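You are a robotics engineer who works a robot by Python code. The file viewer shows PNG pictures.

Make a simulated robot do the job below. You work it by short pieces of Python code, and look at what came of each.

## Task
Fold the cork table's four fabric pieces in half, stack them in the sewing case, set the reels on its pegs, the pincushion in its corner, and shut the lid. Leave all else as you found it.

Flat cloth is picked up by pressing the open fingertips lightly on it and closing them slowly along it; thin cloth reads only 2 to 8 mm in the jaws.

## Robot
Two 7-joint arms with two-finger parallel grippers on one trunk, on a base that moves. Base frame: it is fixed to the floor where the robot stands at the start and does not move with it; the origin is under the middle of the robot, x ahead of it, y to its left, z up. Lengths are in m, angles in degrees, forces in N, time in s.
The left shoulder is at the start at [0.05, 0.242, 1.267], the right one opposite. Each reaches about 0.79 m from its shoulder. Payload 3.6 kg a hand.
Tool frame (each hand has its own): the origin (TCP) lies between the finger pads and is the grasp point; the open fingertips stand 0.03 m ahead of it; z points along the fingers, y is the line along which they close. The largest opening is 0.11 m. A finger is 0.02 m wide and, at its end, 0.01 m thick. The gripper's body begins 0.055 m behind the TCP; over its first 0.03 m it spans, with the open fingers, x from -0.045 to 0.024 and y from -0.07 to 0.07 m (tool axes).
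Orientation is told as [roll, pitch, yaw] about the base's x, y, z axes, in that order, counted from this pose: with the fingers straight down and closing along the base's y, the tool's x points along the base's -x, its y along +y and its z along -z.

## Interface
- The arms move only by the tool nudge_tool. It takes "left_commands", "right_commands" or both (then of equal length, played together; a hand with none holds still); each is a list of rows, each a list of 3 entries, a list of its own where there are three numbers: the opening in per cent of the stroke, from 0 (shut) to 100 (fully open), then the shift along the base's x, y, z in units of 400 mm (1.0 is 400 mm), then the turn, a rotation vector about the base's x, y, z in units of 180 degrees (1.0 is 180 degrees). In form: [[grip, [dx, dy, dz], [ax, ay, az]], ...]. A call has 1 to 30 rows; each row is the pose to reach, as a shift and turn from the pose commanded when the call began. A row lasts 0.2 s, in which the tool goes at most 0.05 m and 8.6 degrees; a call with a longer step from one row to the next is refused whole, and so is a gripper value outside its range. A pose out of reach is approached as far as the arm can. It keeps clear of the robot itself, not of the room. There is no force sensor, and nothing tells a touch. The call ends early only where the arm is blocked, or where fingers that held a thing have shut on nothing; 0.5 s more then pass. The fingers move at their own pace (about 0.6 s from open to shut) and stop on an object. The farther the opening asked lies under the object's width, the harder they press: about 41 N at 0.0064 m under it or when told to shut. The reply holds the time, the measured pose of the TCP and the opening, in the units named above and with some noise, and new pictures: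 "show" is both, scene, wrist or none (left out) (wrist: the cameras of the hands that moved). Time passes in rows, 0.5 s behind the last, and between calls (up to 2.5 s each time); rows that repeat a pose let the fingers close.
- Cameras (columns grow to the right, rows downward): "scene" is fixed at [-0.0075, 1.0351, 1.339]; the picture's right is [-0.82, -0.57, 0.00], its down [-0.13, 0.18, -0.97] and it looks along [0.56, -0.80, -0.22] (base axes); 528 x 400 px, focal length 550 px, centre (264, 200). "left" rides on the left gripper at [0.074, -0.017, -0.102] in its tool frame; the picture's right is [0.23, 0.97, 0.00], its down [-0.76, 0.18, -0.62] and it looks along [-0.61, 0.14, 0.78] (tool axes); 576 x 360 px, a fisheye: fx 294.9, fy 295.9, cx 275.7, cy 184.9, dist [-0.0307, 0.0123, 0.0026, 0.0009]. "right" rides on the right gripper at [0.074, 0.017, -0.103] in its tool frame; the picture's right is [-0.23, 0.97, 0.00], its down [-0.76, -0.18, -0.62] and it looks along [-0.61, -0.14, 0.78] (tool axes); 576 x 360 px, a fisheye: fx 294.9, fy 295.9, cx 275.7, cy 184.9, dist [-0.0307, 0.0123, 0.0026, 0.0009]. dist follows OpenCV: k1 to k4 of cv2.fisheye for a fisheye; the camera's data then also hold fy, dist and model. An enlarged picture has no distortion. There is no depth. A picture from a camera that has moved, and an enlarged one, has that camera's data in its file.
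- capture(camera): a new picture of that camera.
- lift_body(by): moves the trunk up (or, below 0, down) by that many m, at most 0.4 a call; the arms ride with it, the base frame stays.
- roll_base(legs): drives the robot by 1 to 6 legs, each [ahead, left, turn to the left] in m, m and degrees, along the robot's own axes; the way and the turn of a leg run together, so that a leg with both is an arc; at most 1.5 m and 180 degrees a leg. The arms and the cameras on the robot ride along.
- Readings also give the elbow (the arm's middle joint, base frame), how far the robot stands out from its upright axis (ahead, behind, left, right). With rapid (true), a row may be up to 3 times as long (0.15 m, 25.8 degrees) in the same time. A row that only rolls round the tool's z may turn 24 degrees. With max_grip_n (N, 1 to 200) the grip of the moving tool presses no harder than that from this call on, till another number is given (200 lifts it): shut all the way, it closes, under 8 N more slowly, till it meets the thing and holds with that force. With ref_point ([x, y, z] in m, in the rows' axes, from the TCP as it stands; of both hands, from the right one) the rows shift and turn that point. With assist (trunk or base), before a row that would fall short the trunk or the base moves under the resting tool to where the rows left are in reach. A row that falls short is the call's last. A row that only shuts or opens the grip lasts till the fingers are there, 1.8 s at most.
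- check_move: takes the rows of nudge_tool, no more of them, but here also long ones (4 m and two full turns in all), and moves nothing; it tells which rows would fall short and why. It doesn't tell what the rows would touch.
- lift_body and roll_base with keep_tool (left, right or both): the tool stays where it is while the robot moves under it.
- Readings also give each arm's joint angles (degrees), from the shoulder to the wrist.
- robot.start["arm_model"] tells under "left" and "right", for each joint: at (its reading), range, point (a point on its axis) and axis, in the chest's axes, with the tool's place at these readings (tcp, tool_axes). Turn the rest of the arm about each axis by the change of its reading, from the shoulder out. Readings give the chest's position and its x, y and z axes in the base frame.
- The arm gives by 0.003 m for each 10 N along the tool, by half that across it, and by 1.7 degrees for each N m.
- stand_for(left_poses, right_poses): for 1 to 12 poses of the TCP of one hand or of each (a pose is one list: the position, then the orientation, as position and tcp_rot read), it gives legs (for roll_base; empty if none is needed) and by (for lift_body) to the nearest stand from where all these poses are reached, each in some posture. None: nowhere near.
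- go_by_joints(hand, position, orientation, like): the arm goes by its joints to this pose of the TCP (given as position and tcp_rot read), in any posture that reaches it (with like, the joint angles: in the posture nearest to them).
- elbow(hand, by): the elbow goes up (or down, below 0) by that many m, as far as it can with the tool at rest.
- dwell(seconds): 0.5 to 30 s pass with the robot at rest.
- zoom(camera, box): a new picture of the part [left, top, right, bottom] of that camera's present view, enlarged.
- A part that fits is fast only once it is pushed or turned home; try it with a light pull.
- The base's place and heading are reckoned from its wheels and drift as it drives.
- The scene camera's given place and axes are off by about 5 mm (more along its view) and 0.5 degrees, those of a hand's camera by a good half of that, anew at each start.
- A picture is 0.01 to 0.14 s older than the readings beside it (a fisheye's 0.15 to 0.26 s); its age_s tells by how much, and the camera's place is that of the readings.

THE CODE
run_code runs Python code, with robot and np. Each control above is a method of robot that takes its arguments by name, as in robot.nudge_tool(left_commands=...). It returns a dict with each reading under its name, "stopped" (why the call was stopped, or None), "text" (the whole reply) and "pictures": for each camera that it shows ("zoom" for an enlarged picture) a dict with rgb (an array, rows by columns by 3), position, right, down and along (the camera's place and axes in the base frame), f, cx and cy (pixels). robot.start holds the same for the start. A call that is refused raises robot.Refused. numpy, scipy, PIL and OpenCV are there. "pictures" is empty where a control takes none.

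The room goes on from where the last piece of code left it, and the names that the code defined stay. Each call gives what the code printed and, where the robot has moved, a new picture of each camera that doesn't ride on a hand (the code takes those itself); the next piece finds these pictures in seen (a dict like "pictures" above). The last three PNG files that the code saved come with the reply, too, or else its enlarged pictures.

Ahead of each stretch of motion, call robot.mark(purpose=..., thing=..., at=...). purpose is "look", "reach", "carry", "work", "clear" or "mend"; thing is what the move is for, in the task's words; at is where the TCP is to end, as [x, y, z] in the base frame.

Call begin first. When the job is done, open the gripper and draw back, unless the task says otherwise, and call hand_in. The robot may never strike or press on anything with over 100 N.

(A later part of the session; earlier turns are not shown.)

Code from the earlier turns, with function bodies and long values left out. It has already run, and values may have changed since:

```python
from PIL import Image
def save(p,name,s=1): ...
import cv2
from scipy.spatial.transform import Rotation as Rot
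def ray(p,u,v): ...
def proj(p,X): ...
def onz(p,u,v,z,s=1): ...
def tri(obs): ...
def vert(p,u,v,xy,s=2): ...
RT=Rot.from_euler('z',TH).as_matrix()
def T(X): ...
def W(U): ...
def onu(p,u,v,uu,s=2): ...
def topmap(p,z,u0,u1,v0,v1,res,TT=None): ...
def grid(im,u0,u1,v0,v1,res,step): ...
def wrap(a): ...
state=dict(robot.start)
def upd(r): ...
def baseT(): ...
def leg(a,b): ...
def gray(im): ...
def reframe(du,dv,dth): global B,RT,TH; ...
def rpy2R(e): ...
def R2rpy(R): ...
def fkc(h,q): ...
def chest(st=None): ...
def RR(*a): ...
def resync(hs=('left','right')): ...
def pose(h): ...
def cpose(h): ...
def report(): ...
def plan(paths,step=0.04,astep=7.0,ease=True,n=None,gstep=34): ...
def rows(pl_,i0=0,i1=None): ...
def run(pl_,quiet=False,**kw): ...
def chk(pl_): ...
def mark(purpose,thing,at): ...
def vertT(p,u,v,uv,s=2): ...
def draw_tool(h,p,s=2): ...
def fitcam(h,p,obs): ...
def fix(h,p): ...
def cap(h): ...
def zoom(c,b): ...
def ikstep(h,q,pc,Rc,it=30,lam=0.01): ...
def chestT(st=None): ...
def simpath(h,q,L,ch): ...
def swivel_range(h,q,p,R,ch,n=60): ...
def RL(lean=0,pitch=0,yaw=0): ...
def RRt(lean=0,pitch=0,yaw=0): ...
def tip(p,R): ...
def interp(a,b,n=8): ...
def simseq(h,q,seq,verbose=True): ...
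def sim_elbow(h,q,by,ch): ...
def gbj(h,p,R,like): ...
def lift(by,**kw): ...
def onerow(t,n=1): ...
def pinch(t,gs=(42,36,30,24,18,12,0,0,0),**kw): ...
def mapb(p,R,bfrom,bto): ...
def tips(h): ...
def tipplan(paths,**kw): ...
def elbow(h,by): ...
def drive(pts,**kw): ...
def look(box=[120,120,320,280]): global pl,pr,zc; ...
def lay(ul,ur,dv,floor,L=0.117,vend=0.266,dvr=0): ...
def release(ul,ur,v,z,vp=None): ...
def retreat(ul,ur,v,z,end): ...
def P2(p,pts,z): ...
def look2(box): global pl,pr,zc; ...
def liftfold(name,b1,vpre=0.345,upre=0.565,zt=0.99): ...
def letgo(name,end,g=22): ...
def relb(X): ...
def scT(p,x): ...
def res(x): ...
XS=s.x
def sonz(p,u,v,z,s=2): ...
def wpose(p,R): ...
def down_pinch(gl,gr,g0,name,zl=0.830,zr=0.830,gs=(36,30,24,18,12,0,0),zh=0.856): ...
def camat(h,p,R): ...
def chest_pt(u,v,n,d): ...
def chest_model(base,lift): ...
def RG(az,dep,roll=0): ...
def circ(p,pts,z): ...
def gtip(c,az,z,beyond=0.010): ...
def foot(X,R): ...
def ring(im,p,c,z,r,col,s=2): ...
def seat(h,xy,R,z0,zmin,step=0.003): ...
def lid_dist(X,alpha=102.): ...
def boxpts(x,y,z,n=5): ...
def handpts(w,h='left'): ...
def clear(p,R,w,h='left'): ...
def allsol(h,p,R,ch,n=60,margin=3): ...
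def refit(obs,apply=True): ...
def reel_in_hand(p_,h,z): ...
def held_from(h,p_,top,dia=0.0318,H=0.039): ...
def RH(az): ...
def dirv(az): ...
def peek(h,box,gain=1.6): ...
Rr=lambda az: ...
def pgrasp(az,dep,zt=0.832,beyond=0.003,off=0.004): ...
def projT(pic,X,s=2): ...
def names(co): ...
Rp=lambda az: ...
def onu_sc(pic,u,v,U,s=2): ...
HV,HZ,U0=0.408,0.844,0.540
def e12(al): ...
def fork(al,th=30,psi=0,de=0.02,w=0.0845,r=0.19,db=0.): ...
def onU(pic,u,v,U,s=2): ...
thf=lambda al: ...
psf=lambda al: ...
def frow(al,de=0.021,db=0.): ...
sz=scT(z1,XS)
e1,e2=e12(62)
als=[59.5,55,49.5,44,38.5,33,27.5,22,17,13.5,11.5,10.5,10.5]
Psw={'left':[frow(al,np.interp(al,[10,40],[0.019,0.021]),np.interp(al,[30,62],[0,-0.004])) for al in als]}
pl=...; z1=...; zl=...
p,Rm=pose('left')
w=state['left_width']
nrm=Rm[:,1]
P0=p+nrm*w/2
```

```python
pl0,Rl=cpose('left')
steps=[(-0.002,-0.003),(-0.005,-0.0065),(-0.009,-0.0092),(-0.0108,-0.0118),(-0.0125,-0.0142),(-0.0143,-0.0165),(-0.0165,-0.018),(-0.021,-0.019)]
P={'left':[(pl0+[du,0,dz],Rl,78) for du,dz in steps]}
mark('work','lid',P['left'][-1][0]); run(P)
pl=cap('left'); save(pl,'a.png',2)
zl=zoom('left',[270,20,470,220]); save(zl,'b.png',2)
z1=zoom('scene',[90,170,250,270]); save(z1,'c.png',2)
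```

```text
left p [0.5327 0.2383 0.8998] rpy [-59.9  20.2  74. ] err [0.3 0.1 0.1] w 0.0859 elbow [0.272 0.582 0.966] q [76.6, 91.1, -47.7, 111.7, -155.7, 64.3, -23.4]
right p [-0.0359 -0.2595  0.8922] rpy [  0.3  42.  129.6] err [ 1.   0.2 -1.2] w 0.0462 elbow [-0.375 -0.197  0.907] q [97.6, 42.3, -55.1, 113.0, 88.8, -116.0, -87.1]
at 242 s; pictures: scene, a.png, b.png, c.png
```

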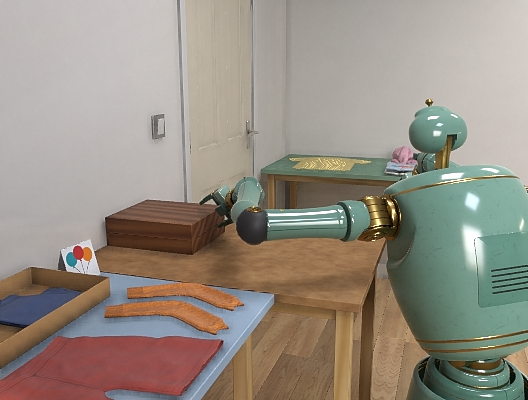

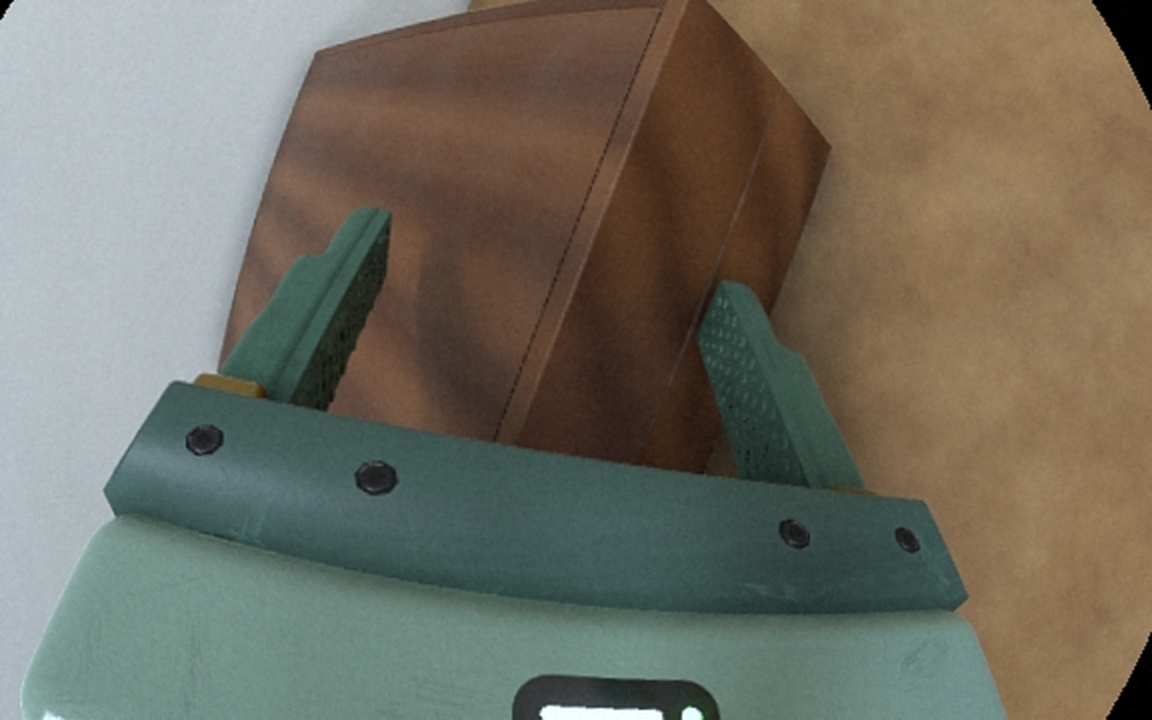

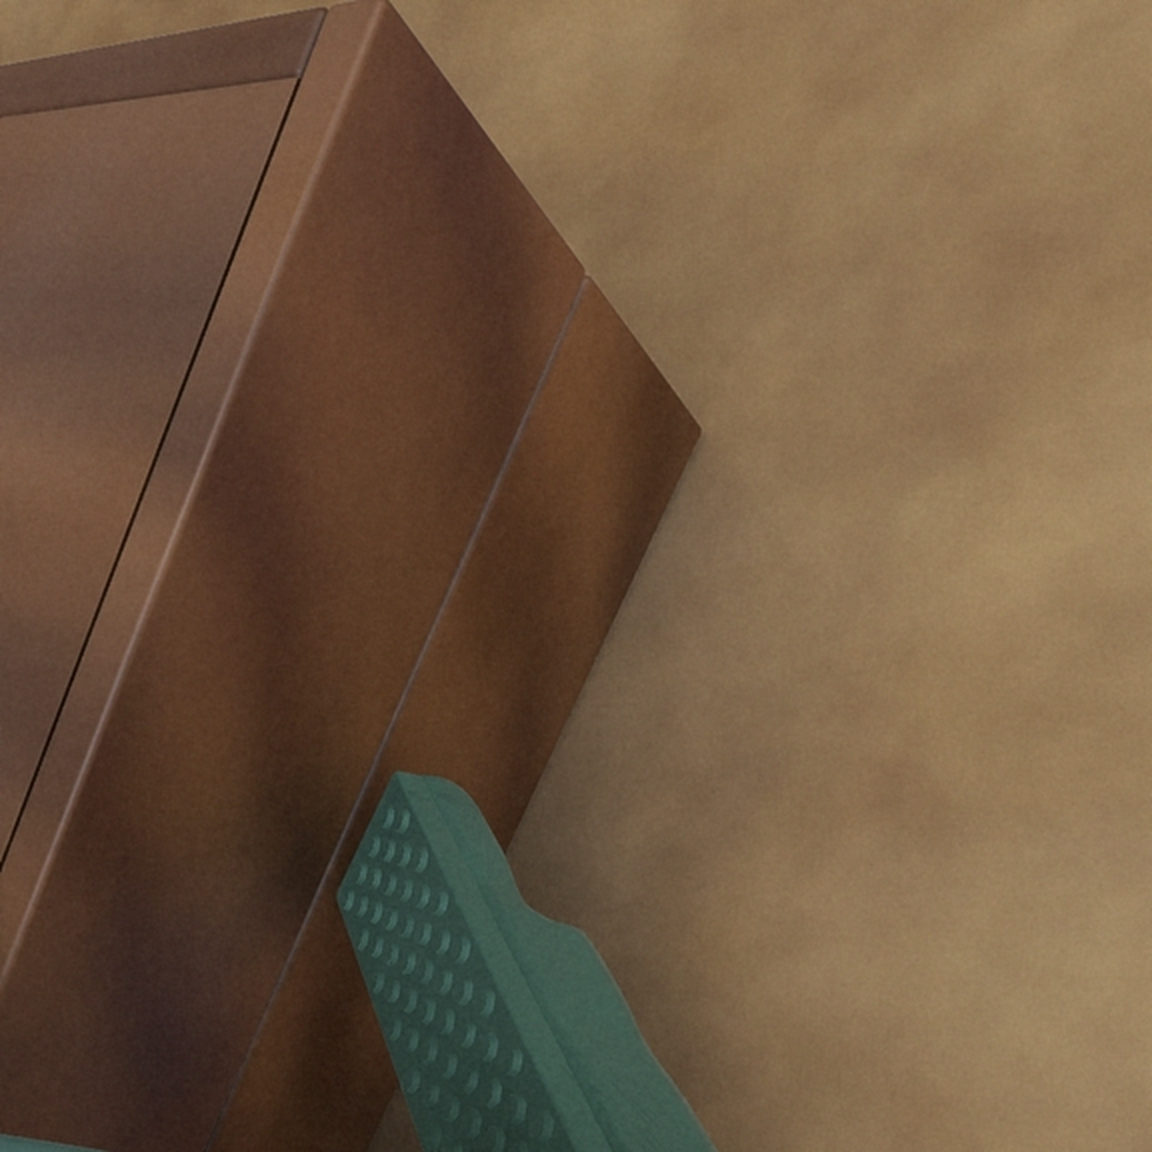

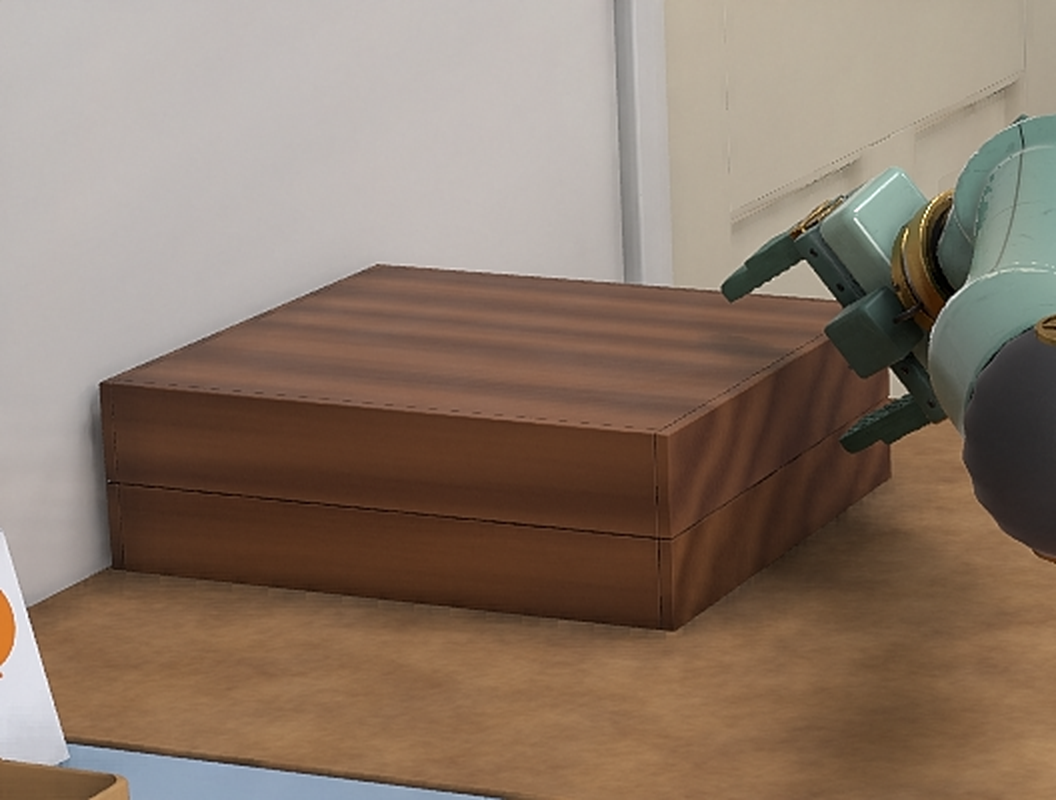

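```python
pl1_,Rl=cpose('left')
Rb=Rot.from_euler('z',-16,degrees=True).as_matrix()@Rl
P=plan({'left':[(pl1_+[-0.035,0.02,0.025],Rot.from_euler('z',-5,degrees=True).as_matrix()@Rl,78),(pl1_+[-0.115,0.075,0.075],Rb,78)]},step=0.04)
S=simpath('left',state['left_joint angles'],P['left'],chestT()); print([(s[0].round().tolist(),round(s[1],4)) for s in S])
if chk(P):
    mark('clear','lid',P['left'][-1][0]); run(P)
pl=cap('left'); save(pl,'a.png',2)
s_now=robot.capture(camera='scene')['pictures']['scene']; s_0=robot.start['pictures']['scene']
Image.fromarray(np.vstack([s_0['rgb'],s_now['rgb']])).resize((1056,1600),Image.LANCZOS).save('b.png')
z1=zoom('scene',[40,150,300,320]); save(z1,'c.png',2)
```

```text
[([77.0, 94.0, -48.0, 114.0, -152.0, 62.0, -23.0], np.float64(0.0)), ([78.0, 101.0, -48.0, 119.0, -146.0, 58.0, -24.0], np.float64(0.0)), ([79.0, 108.0, -49.0, 124.0, -137.0, 53.0, -25.0], np.float64(0.0)), ([82.0, 115.0, -50.0, 127.0, -127.0, 47.0, -30.0], np.float64(0.0001)), ([84.0, 121.0, -50.0, 130.0, -118.0, 43.0, -35.0], np.float64(0.0)), ([85.0, 124.0, -51.0, 131.0, -113.0, 41.0, -39.0], np.float64(0.0))]
6 rows: every row is in reach
left p [0.417  0.3137 0.9743] rpy [-60.1  20.2  57.9] err [-0.5  0.6 -0.4] w 0.0859 elbow [0.149 0.679 1.041] q [88.0, 122.8, -52.4, 130.9, -114.0, 43.0, -39.8]
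right p [-0.0358 -0.2596  0.892 ] rpy [  0.3  42.  129.6] err [ 1.2  0.1 -1.4] w 0.0462 elbow [-0.375 -0.197  0.907] q [97.4, 42.3, -55.1, 113.0, 88.7, -115.8, -87.1]
at 244 s; pictures: scene, a.png, b.png, c.png
```

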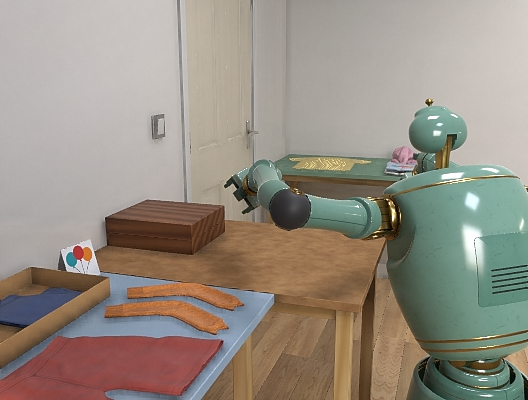

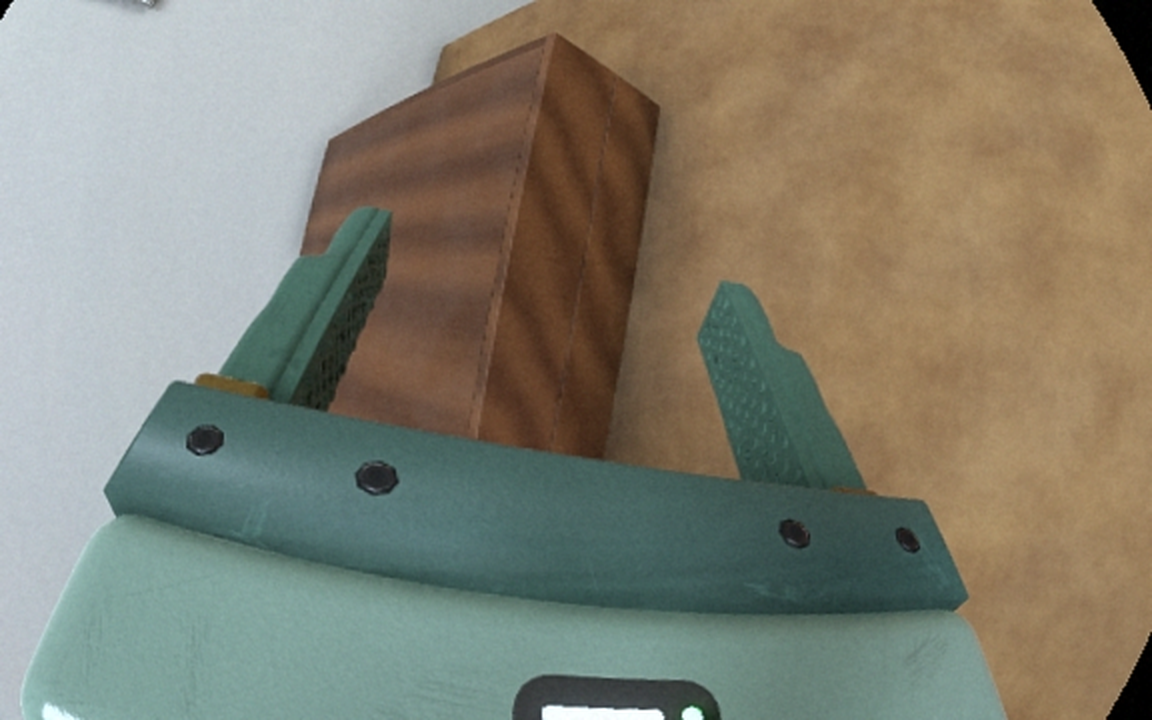

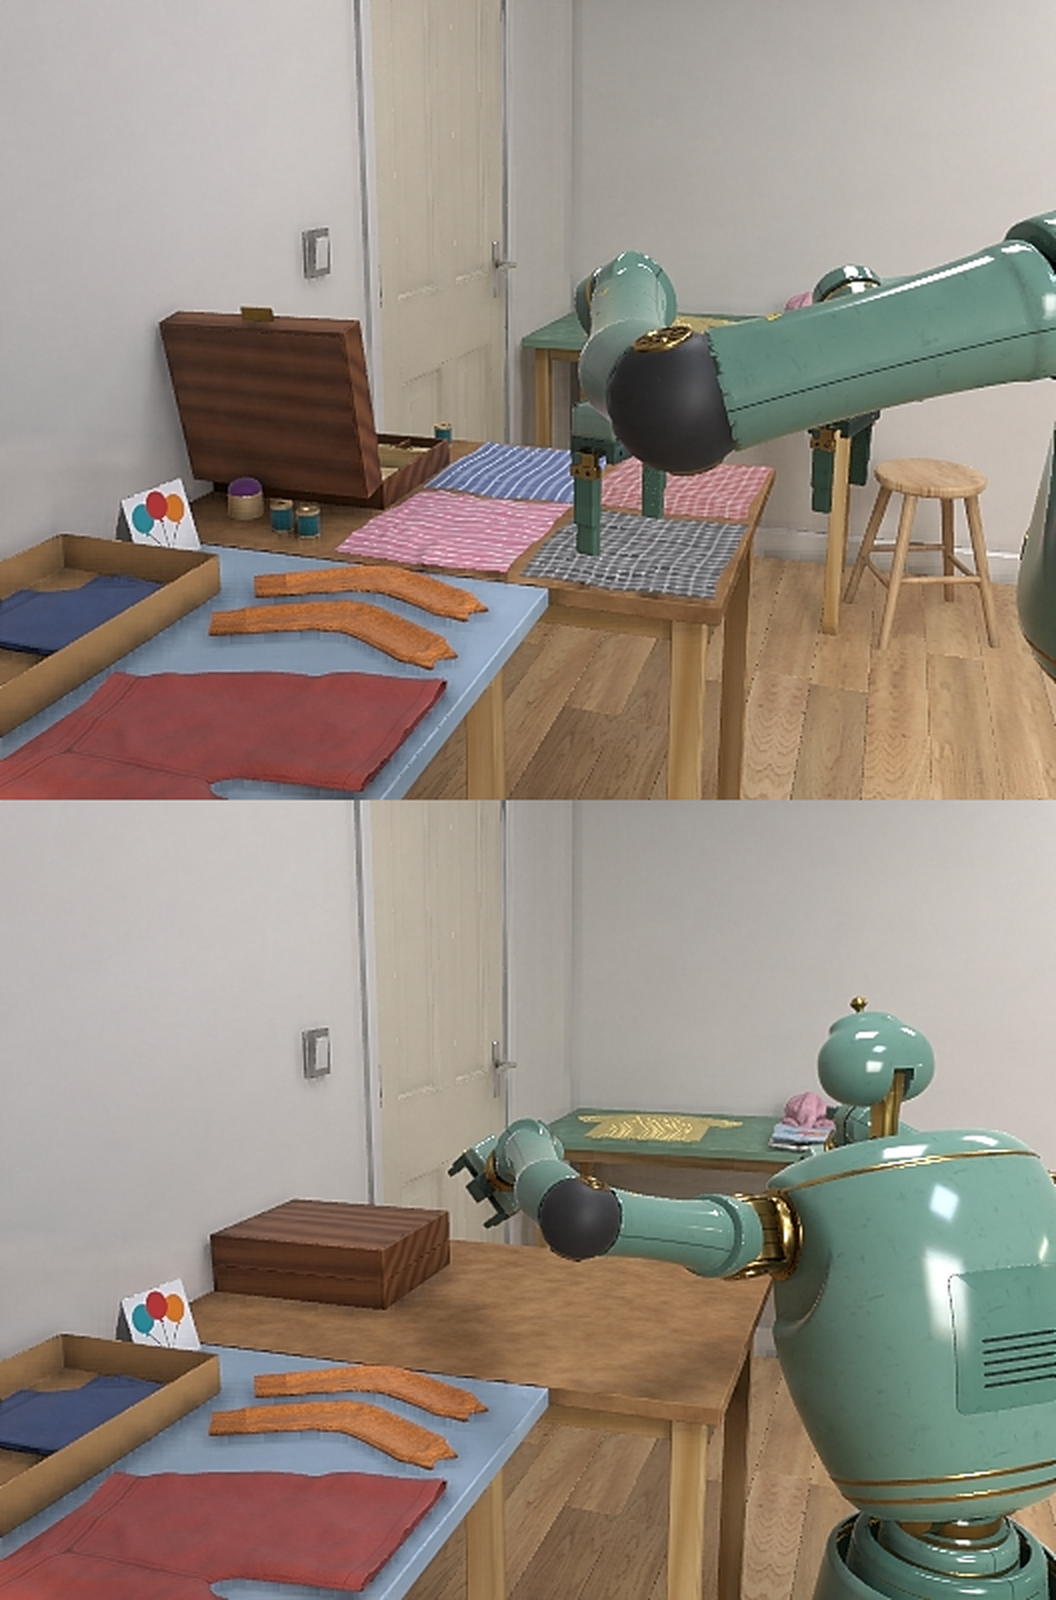

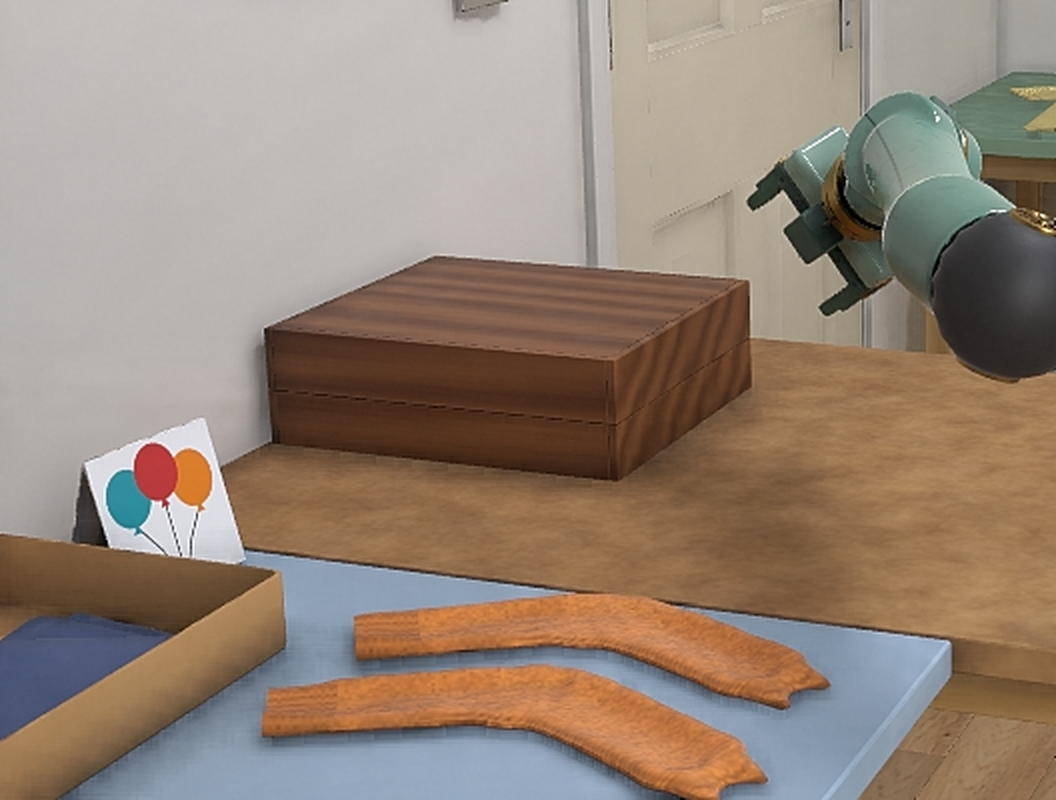

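```python
g0=cv2.cvtColor(s_0['rgb'],cv2.COLOR_RGB2GRAY).astype('f4'); g1=cv2.cvtColor(s_now['rgb'],cv2.COLOR_RGB2GRAY).astype('f4')
for nm,(x0,y0,x1,y1) in dict(card=(60,242,96,272),socks=(105,283,245,335),switch=(148,110,168,142),box=(0,268,112,330),trousers=(20,335,225,398),door=(240,118,262,150)).items():
    m=4; xa,ya=max(x0-m,0),max(y0-m,0); r=cv2.matchTemplate(g1[ya:y1+m,xa:x1+m],g0[y0:y1,x0:x1],cv2.TM_CCOEFF_NORMED); _,mx,_,loc=cv2.minMaxLoc(r); print(nm,'shift px',loc[0]+xa-x0,loc[1]+ya-y0,round(mx,3))
im=np.hstack([s_0['rgb'][230:290,50:115],s_now['rgb'][230:290,50:115]]); Image.fromarray(im).resize((1040,480),Image.LANCZOS).save('a.png')
pr_=cap('right'); save(pr_,'b.png',2)
```

```text
card shift px 0 0 0.975
socks shift px 0 0 0.878
switch shift px 0 0 0.996
box shift px 0 0 0.995
trousers shift px 0 0 0.971
door shift px 0 0 0.977
at 244 s; pictures: a.png, b.png
```

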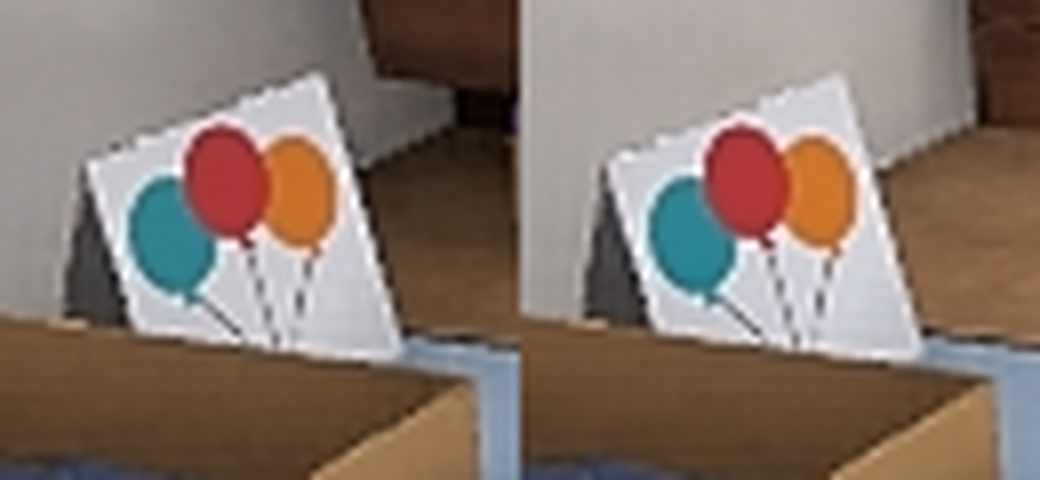

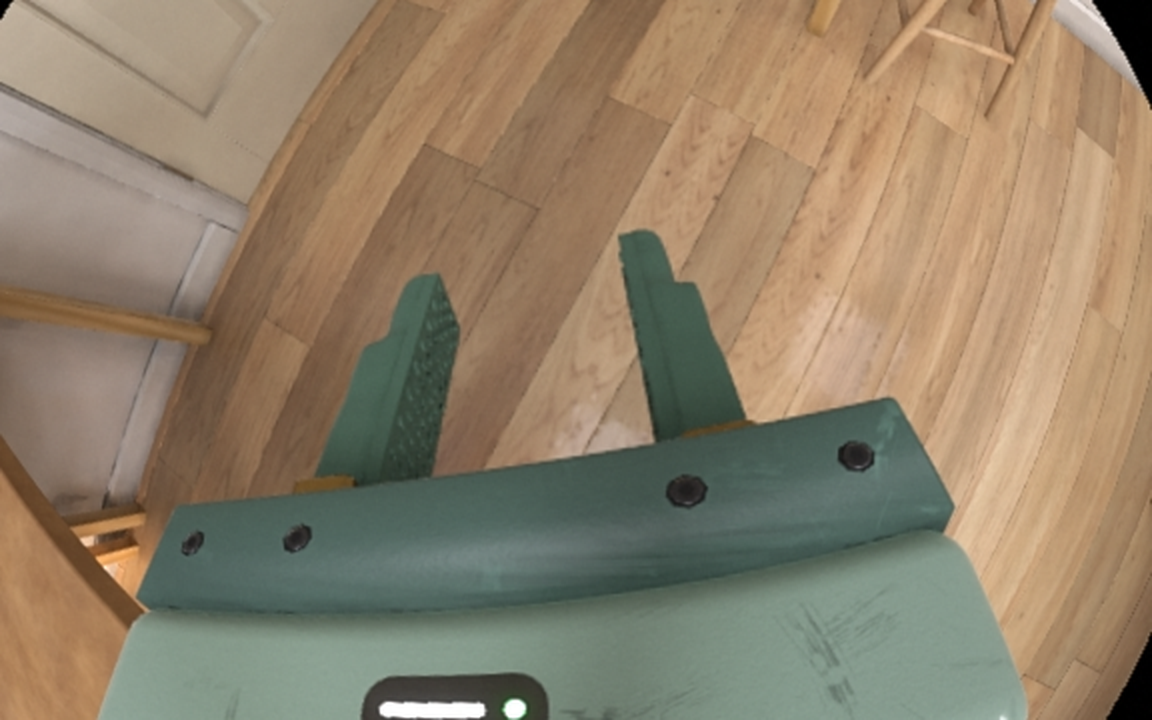

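Request:
hand_in()

```text
Handed in.
```

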